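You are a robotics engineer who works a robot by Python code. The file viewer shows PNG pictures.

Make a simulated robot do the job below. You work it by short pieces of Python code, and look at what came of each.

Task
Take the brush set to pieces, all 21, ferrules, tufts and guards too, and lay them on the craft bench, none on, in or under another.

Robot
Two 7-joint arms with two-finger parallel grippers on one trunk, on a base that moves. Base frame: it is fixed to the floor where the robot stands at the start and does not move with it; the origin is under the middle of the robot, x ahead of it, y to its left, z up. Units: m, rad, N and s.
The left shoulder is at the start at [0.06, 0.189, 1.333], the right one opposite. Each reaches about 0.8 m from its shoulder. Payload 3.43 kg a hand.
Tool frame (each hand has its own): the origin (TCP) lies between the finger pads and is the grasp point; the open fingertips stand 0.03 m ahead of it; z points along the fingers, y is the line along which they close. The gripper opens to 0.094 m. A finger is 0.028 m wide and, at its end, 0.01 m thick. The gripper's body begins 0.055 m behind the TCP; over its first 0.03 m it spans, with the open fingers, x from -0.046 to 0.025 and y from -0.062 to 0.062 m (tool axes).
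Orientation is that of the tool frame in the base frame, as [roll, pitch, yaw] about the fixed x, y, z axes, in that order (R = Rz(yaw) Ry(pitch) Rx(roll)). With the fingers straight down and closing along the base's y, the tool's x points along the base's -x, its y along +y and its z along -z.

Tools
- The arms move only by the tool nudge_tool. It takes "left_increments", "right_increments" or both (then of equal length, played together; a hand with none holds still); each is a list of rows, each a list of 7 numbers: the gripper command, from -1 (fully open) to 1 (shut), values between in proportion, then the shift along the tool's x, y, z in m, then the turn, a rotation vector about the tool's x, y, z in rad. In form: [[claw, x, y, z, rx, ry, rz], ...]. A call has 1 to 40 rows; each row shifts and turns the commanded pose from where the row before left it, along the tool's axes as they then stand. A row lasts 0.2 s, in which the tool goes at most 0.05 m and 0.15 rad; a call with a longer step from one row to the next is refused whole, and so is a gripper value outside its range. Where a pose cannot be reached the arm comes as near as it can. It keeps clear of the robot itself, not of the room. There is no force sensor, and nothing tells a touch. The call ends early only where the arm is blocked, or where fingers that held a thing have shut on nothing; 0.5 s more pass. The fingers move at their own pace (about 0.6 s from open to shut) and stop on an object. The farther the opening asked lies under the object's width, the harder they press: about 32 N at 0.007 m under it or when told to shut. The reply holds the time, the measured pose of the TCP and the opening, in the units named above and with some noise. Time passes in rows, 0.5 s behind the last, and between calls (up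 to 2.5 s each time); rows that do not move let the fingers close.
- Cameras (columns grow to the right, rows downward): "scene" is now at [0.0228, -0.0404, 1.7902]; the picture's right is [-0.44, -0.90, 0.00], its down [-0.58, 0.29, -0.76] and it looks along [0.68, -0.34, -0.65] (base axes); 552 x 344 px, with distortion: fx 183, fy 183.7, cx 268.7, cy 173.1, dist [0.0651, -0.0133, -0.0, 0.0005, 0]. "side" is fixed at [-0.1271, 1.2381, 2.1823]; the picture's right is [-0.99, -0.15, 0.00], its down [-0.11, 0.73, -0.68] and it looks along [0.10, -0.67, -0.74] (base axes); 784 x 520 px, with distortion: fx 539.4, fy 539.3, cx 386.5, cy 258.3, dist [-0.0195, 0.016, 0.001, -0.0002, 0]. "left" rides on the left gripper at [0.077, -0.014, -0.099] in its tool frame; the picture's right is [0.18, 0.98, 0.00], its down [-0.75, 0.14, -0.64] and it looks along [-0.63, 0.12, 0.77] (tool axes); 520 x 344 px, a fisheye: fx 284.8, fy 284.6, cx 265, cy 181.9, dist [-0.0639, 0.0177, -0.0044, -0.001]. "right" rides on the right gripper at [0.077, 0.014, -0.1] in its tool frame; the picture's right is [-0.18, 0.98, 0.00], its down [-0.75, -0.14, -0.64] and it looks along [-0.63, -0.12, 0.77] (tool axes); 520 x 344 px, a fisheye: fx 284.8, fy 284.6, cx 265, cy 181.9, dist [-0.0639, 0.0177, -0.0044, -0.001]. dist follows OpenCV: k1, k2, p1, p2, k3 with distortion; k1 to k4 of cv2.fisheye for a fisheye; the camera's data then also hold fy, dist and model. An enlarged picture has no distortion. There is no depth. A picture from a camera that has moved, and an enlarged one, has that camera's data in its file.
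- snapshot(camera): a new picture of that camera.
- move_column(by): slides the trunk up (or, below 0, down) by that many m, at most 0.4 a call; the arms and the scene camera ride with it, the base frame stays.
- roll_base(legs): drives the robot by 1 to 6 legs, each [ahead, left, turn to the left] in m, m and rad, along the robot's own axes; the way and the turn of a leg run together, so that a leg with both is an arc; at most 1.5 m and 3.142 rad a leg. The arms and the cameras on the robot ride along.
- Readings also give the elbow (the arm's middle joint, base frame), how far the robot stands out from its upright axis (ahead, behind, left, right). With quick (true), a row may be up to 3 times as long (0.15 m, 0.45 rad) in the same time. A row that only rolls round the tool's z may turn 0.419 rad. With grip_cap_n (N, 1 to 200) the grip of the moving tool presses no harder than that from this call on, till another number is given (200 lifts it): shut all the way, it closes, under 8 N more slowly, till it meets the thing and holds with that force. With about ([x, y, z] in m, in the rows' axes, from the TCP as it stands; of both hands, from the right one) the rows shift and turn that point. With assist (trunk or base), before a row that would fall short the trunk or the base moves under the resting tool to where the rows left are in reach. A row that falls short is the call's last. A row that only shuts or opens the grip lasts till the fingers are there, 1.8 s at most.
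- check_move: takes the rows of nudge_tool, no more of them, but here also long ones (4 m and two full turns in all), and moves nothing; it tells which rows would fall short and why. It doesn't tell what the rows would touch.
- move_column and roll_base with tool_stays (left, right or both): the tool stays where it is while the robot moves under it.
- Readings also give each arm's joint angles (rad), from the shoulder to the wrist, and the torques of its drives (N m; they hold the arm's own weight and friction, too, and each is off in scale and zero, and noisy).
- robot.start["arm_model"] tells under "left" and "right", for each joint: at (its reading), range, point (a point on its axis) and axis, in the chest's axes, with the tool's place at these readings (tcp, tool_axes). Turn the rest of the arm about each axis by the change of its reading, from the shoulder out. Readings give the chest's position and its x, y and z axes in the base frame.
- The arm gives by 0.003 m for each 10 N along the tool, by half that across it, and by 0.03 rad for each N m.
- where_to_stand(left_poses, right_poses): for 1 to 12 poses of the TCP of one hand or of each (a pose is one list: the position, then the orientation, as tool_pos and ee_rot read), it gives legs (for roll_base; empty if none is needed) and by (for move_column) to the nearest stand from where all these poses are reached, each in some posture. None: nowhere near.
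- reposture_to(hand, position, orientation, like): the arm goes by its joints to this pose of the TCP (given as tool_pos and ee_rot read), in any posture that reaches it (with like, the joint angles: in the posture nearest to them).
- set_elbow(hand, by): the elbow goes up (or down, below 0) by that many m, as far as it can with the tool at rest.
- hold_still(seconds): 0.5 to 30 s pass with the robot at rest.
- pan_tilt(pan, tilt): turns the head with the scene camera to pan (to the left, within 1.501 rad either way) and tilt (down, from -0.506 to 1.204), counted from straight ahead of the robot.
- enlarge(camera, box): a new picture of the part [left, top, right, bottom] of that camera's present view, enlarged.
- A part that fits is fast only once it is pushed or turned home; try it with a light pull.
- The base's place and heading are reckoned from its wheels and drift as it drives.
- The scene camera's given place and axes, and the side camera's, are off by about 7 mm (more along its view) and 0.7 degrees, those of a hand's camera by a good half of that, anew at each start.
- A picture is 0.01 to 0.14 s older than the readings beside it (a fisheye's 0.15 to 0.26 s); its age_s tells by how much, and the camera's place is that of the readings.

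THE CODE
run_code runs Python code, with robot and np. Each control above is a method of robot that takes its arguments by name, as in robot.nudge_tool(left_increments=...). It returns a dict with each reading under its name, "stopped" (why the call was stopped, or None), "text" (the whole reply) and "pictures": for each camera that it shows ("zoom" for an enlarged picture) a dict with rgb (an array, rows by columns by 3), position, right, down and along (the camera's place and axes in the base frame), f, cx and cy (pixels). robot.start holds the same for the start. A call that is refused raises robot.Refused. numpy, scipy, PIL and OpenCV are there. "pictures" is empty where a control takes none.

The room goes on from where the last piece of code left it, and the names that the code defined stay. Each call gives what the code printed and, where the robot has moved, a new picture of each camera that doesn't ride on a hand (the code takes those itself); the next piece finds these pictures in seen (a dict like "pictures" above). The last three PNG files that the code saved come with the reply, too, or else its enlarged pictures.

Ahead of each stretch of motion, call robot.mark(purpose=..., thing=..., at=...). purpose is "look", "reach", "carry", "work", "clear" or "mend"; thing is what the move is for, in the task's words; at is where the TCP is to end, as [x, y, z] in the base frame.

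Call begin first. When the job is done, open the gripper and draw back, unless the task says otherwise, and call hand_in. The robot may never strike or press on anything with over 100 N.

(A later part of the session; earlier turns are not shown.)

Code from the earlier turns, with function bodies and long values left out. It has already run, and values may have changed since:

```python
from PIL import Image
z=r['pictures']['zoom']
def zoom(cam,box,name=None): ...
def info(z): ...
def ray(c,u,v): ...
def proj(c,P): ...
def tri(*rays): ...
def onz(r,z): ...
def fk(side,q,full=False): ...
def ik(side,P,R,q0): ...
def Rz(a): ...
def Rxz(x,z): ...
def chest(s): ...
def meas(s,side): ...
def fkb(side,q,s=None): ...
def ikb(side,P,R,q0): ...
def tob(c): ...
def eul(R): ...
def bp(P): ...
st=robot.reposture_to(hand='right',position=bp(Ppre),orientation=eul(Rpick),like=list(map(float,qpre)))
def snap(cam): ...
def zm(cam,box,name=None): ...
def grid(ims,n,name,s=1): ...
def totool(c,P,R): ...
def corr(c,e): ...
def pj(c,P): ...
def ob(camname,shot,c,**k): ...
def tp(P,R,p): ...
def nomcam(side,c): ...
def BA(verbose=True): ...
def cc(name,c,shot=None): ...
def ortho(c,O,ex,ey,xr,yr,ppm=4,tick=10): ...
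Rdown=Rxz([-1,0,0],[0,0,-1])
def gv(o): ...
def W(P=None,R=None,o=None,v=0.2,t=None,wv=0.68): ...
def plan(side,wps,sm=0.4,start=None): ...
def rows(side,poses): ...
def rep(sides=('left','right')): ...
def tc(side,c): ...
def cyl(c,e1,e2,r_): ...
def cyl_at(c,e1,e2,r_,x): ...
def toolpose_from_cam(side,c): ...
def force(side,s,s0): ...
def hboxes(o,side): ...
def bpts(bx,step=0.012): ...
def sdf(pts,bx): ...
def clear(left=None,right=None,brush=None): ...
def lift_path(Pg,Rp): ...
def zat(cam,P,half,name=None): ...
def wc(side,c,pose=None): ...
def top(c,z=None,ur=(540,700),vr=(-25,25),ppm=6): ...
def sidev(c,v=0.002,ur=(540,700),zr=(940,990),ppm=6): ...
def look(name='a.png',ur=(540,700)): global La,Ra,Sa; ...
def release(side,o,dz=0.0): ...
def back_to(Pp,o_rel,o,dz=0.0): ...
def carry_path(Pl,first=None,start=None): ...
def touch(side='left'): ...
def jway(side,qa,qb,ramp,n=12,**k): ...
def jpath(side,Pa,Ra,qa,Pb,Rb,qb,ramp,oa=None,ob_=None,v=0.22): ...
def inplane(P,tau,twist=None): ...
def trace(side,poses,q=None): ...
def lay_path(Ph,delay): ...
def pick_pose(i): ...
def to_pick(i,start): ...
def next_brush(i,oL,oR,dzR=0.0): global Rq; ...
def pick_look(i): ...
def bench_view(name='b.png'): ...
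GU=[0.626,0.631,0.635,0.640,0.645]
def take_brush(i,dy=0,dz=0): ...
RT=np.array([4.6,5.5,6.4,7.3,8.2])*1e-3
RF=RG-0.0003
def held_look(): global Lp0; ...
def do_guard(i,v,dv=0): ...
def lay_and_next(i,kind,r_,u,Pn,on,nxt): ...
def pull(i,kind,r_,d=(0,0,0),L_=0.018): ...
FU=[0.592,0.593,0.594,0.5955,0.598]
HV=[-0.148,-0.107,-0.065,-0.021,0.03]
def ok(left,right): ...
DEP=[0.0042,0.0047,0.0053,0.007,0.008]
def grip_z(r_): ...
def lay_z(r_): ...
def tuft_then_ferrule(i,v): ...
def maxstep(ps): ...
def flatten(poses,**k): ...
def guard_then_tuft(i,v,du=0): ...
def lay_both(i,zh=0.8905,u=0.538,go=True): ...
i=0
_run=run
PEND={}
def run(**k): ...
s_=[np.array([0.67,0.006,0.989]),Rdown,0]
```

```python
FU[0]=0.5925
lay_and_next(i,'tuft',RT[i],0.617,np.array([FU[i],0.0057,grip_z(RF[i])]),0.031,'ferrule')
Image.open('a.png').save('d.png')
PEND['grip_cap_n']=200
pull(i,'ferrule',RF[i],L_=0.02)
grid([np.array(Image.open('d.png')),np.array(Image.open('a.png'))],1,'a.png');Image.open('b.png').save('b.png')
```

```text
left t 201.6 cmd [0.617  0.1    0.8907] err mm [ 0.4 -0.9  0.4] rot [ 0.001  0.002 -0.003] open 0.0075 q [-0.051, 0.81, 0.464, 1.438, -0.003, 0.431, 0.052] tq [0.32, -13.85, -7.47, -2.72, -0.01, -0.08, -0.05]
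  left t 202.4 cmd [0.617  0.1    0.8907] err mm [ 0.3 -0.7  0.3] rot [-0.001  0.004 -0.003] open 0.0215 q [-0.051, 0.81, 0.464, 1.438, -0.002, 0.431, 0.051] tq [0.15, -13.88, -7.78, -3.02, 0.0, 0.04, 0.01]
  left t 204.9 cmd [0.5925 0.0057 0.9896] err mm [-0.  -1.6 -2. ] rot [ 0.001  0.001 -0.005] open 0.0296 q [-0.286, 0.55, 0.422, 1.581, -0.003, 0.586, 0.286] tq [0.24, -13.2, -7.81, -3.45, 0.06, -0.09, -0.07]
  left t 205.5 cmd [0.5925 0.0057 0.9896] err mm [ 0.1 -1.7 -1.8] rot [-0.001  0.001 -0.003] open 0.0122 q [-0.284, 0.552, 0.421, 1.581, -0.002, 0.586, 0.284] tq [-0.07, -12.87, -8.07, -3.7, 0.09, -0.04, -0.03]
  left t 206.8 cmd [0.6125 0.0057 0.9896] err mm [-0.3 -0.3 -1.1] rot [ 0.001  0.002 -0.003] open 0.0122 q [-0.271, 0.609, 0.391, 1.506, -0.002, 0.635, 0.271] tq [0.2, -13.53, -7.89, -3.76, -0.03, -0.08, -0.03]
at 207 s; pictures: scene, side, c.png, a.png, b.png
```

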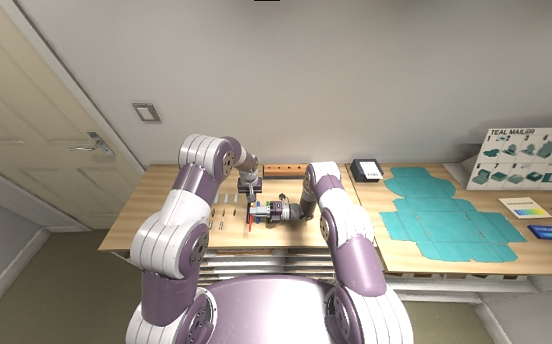

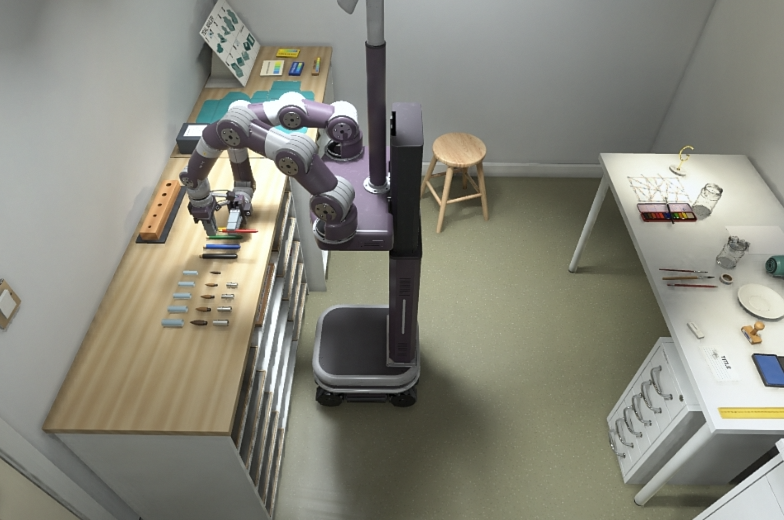

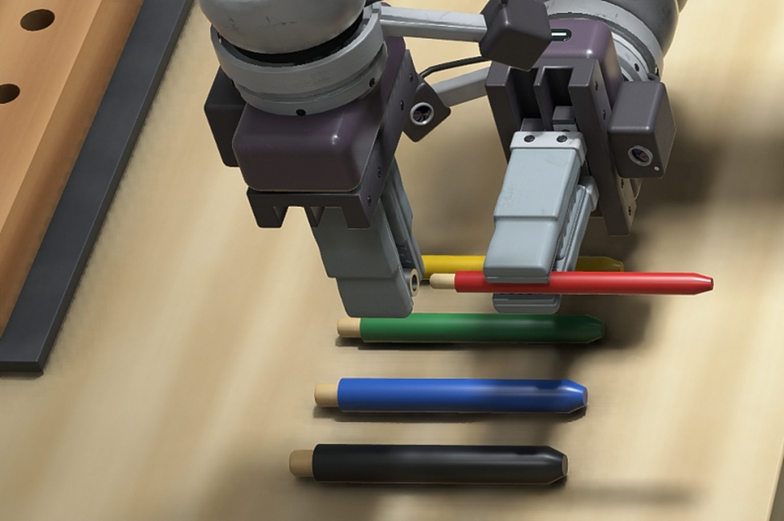

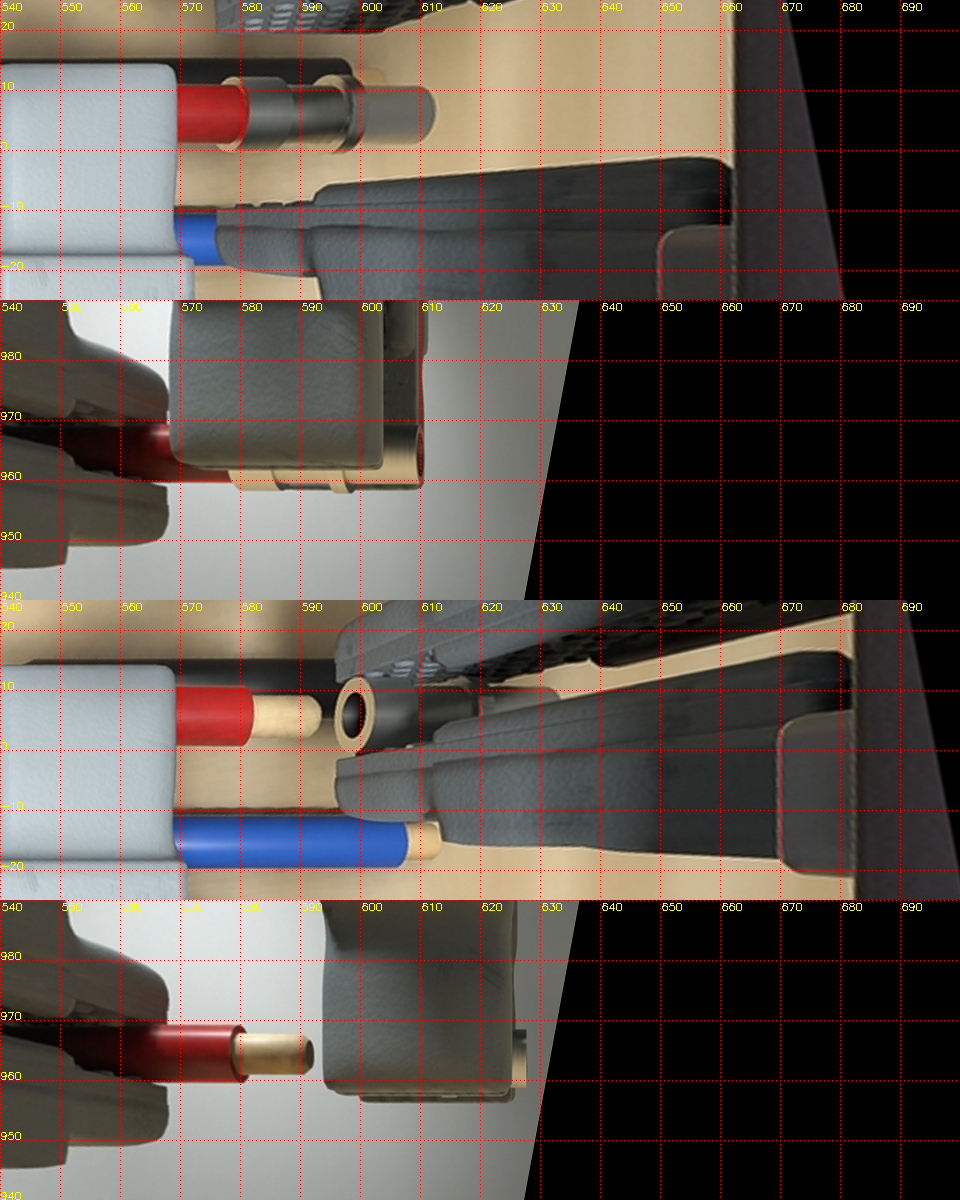

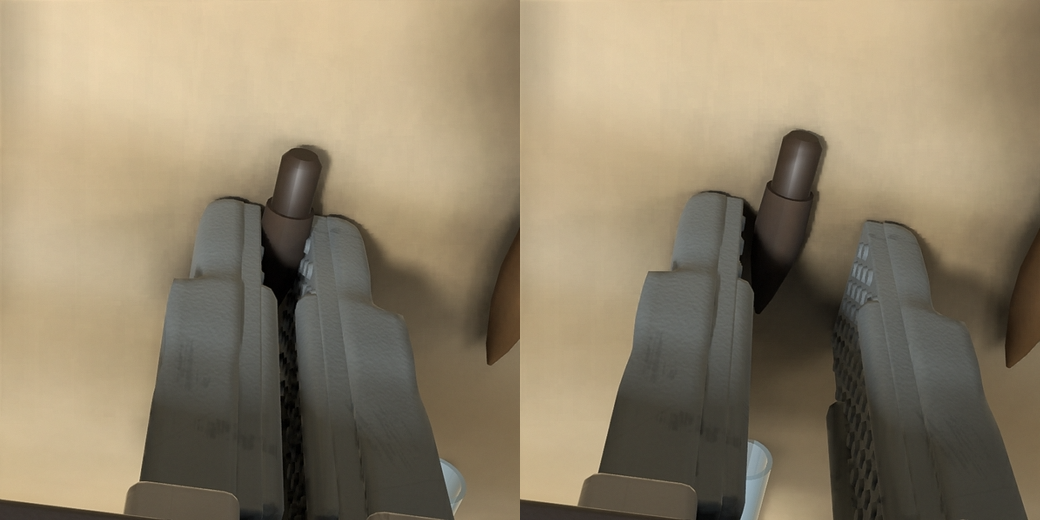

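```python
HV[0]=-0.149
pl_,pr=lay_both(0,0.8905,0.541,go=False)
q_=trace('right',pr)
```

```text
max turn 0.16289059457211055 0.1351513609523571
H-env [162 162 162 164 170 178 189 199 210 218 213 209 205 202 197 190 182 176 171 153 136 128 123 119 117]
H-bench [41 41 41 45 50 56 63 69 75 74 74 75 76 77 76 71 64 56 46 35 26 17  9  2  0]
H-P [ 33  36  26  37  31  37  45  52  58  66  74  83  82  81  85  92 101 109 115 119 121 121 121 121 121]
brush-env [234 234 234 231 227 220 214 209 204 200 196 193 191 189 184 174 163 153 145 140 138 137 137 137 137]
brush-bench [95 95 94 92 86 79 73 66 60 55 50 45 41 38 37 36 35 34 32 28 23 15  7  0 -2]
brush-P [  8   9   9  38  36  37  42  47  54  62  72  84  95 106 118 132 146 158 168 176 181 184 187 189 189]
[ 0.55  -0.02   0.965] [-0.09  1.27  0.19  1.65 -1.48 -1.57 -1.54] 0.0 0.0
[ 0.55  -0.02   0.965] [-0.09  1.27  0.19  1.65 -1.48 -1.57 -1.54] 0.0 0.0
[ 0.5502 -0.0204  0.965 ] [-0.09  1.26  0.19  1.66 -1.48 -1.56 -1.55] 0.0 0.0
[ 0.5522 -0.0235  0.9655] [-0.08  1.23  0.2   1.7  -1.47 -1.51 -1.57] 0.0 0.0
[ 0.556  -0.0296  0.9662] [-0.07  1.15  0.21  1.76 -1.43 -1.41 -1.62] 0.0 0.0
[ 0.5602 -0.0365  0.9671] [-0.07  1.08  0.21  1.83 -1.38 -1.31 -1.68] 0.0 0.0
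[ 0.5645 -0.0434  0.968 ] [-0.08  1.    0.22  1.9  -1.32 -1.2  -1.74] 0.0 0.0
[ 0.5688 -0.0503  0.9689] [-0.09  0.93  0.23  1.96 -1.23 -1.1  -1.81] 0.0 0.0
[ 0.5731 -0.0573  0.9698] [-0.11  0.86  0.24  2.01 -1.13 -1.   -1.89] 0.0 0.0
[ 0.5774 -0.0642  0.9707] [-0.15  0.8   0.25  2.05 -1.   -0.9  -1.98] 0.0 0.0
[ 0.5817 -0.0711  0.9716] [-0.18  0.75  0.26  2.09 -0.85 -0.82 -2.09] 0.0 0.0
[ 0.586  -0.078   0.9725] [-0.23  0.7   0.28  2.11 -0.66 -0.74 -2.23] 0.0 0.0
[ 0.5899 -0.0843  0.9733] [-0.29  0.66  0.29  2.12 -0.42 -0.67 -2.41] 0.0 0.0
[ 0.594  -0.0909  0.9737] [-0.34  0.64  0.3   2.12 -0.19 -0.62 -2.59] 0.0 0.0
[ 0.5991 -0.0993  0.9723] [-0.36  0.64  0.28  2.11 -0.05 -0.54 -2.72] 0.0 0.0
[ 0.6056 -0.1096  0.9673] [-0.35  0.66  0.24  2.06 -0.   -0.39 -2.79] 0.0 0.0
[ 0.6126 -0.121   0.9597] [-0.32  0.7   0.19  1.99 -0.   -0.18 -2.82] 0.0 0.0
[ 0.6187 -0.1309  0.9503] [-0.29  0.76  0.15  1.89  0.02  0.02 -2.87] 0.0 0.0
[ 0.6236 -0.1387  0.9387] [-0.27  0.84  0.11  1.79  0.    0.22 -2.87] 0.0 0.0
[ 0.6275 -0.145   0.9266] [-0.25  0.92  0.08  1.68  0.    0.39 -2.89] 0.0 0.0
[ 0.6296 -0.1484  0.9161] [-0.25  0.98  0.06  1.61  0.    0.48 -2.9 ] 0.0 0.0
[ 0.63   -0.149   0.9073] [-0.24  1.01  0.06  1.59 -0.    0.48 -2.9 ] 0.0 0.0
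[ 0.63   -0.149   0.8989] [-0.24  1.03  0.06  1.58 -0.    0.47 -2.9 ] 0.0 0.0
[ 0.63   -0.149   0.8927] [-0.24  1.04  0.06  1.57 -0.    0.46 -2.9 ] 0.0 0.0
[ 0.63   -0.149   0.8905] [-0.24  1.05  0.07  1.57 -0.    0.46 -2.9 ] 0.0 0.0
at 207 s; pictures: scene, side
```

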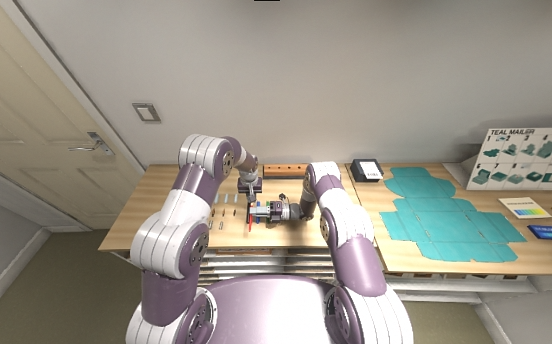

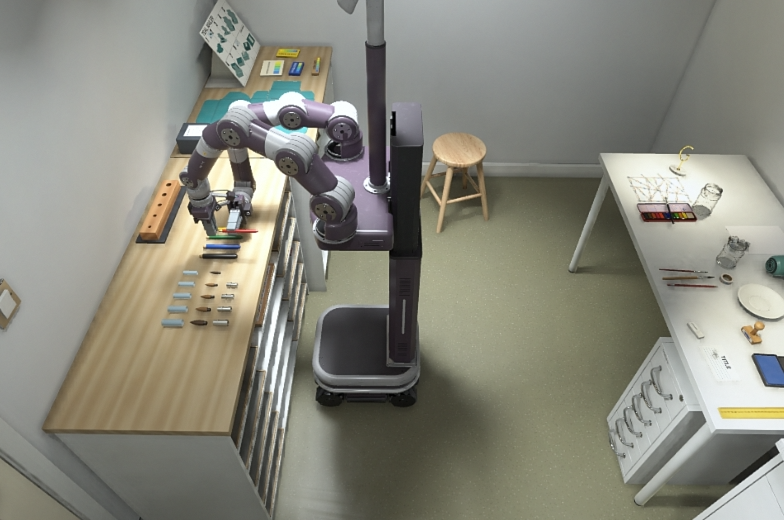

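```python
lay_both(0,0.8905,0.541)
rr=release('right',0.022);rl=release('left',0.025)
pr=plan('right',[W(rr[-1][0]+[0,0,0.045],v=0.1),W([0.50,-0.165,1.12],o=0.094,v=0.18)],start=rr[-1])
pl_=plan('left',[W(rl[-1][0]+[0,0,0.045],v=0.1),W([0.48,0.10,1.12],o=0.094,v=0.15)],start=rl[-1])
ok(rl+pl_,rr+pr)
robot.mark(purpose='clear',thing='ferrule and handle of the red brush',at=bp(pr[-1][0]))
run(left=rl,right=rr)
grid([zm('left',[190,60,340,230]),zm('right',[180,60,330,230])],2,'a.png')
run(left=pl_,right=pr)
bv1=bench_view('b.png')
F1=zm('side',[125,170,290,340],'c.png')
```

```text
max turn 0.16289059457211055 0.1351513609523571
H-env [162 162 162 164 170 178 189 199 210 218 213 209 205 202 197 190 182 176 171 153 136 128 123 119 117]
H-bench [41 41 41 45 50 56 63 69 75 74 74 75 76 77 76 71 64 56 46 35 26 17  9  2  0]
H-P [ 33  36  26  37  31  37  45  52  58  66  74  83  82  81  85  92 101 109 115 119 121 121 121 121 121]
brush-env [234 234 234 231 227 220 214 209 204 200 196 193 191 189 184 174 163 153 145 140 138 137 137 137 137]
brush-bench [95 95 94 92 86 79 73 66 60 55 50 45 41 38 37 36 35 34 32 28 23 15  7  0 -2]
brush-P [  8   9   9  38  36  37  42  47  54  62  72  84  95 106 118 132 146 158 168 176 181 184 187 189 189]
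  left t 212.1 cmd [0.541  0.1    0.8911] err mm [ 0.8 -1.  -0.9] rot [-0.001  0.001 -0.003] open 0.0122 q [-0.063, 0.616, 0.62, 1.689, -0.005, 0.215, 0.066] tq [0.25, -11.95, -6.87, -2.06, 0.02, -0.01, -0.02]
  right t 212.1 cmd [ 0.63   -0.149   0.8905] err mm [0.4 2.5 1.9] rot [-0.002 -0.002  0.003] open 0.0087 q [-0.25, 1.016, 0.122, 1.538, -0.007, 0.463, -2.887] tq [-0.46, -15.77, -9.23, -2.65, 0.0, -0.09, 0.03]
  left t 212.8 cmd [0.541  0.1    0.8911] err mm [ 0.8 -0.7 -0.8] rot [-0.001  0.002 -0.003] open 0.0251 q [-0.061, 0.618, 0.62, 1.688, -0.003, 0.216, 0.063] tq [0.0, -11.93, -6.79, -2.12, 0.02, 0.02, 0.0]
  right t 212.8 cmd [ 0.63   -0.149   0.8905] err mm [0.4 2.8 2. ] rot [-0.004 -0.002  0.003] open 0.023 q [-0.25, 1.016, 0.122, 1.536, -0.007, 0.464, -2.887] tq [-0.4, -15.89, -9.3, -2.58, 0.01, 0.0, 0.01]
  left t 215.5 cmd [0.48 0.1  1.12] err mm [-0.9  0.1 -0.6] rot [-0.004  0.002 -0.006] open 0.0939 q [-0.072, -0.049, 0.382, 2.072, 0.005, 0.737, 0.065] tq [0.12, -6.48, -6.34, -4.56, 0.03, 0.05, -0.01]
  right t 215.5 cmd [ 0.5   -0.165  1.12 ] err mm [-0.8  2.5  2. ] rot [ 0.002  0.002 -0.001] open 0.0942 q [-0.297, 0.211, 0.072, 2.117, 0.005, 0.74, -2.847] tq [0.02, -8.14, -7.6, -3.72, 0.08, 0.08, -0.02]
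at 215 s; pictures: scene, side, a.png, b.png, c.png
```

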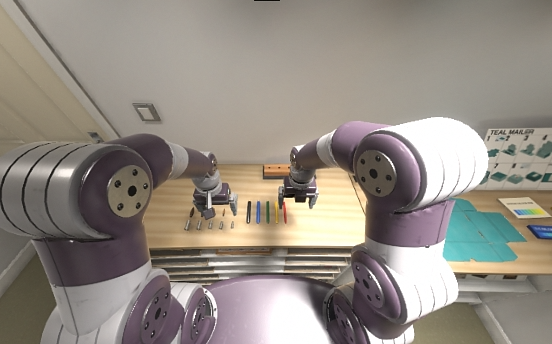

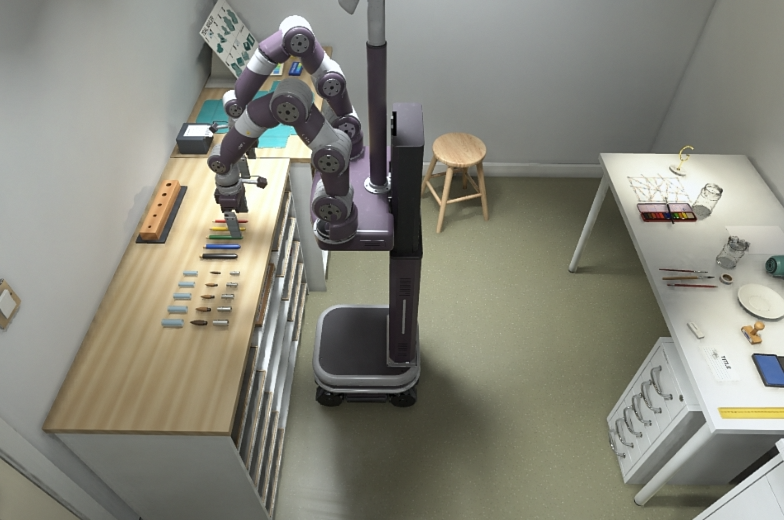

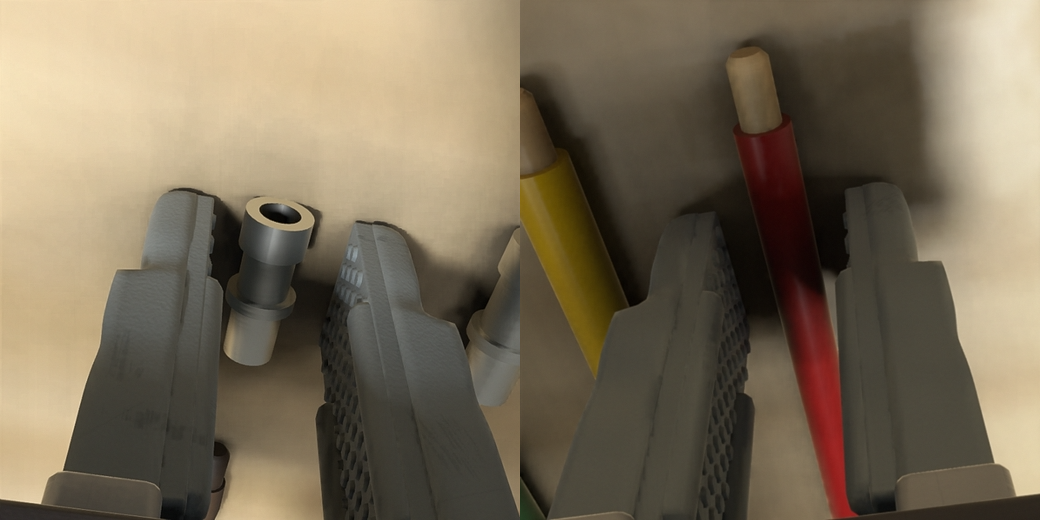

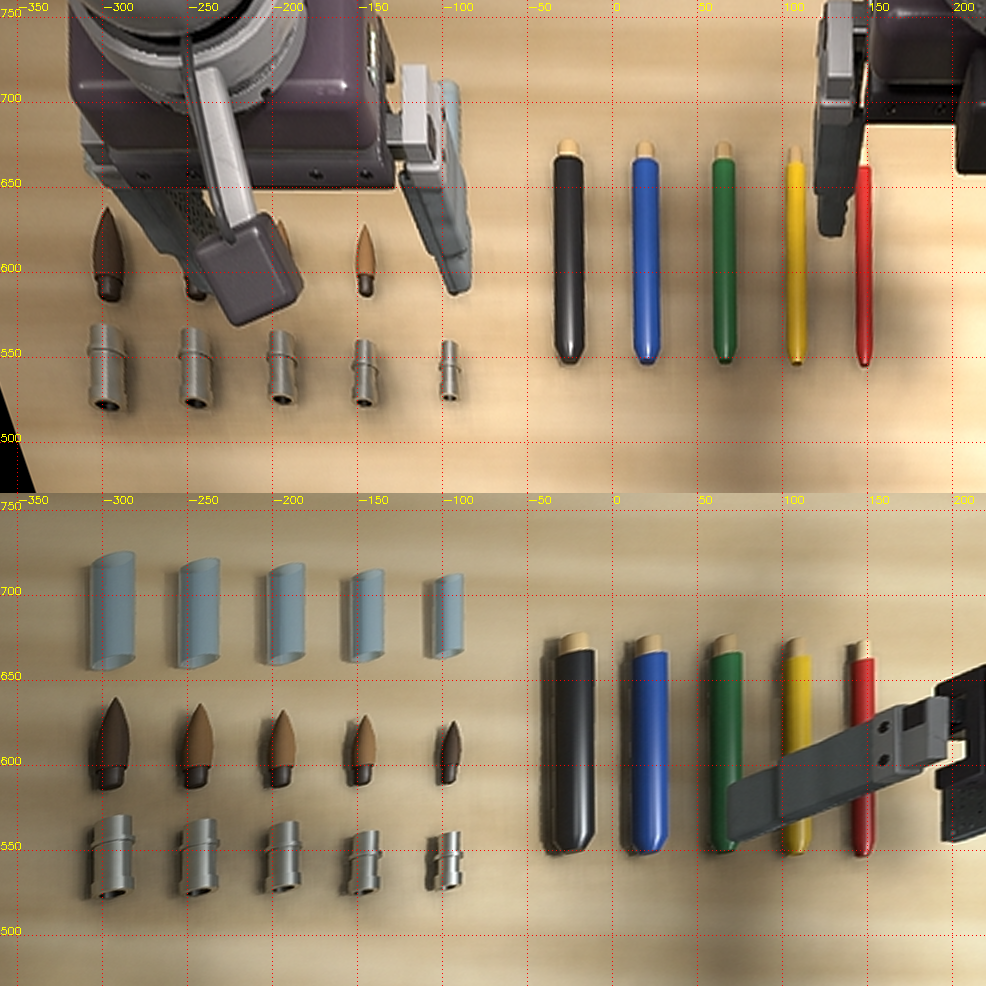

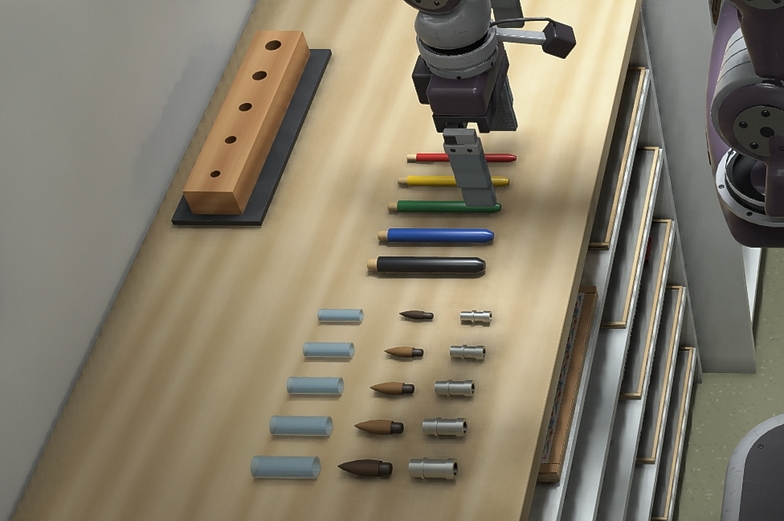

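```python
zf=zoom('side',[115,130,215,255]);grid([z,zf],2,'a.png',0.75)
print(st['left_opening'],st['right_opening'],st['left_tool_pos'],st['right_tool_pos'])
```

```text
0.0939 0.0942 [0.4614, 0.1634, 1.1194] [0.5165, -0.0941, 1.122]
at 215 s; pictures: a.png
```

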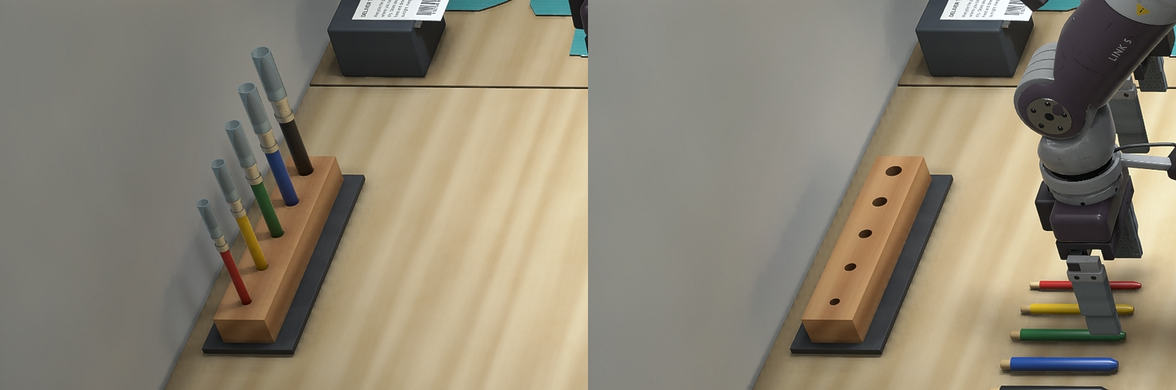

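Request:
hand_in()

```text
Handed in.
```

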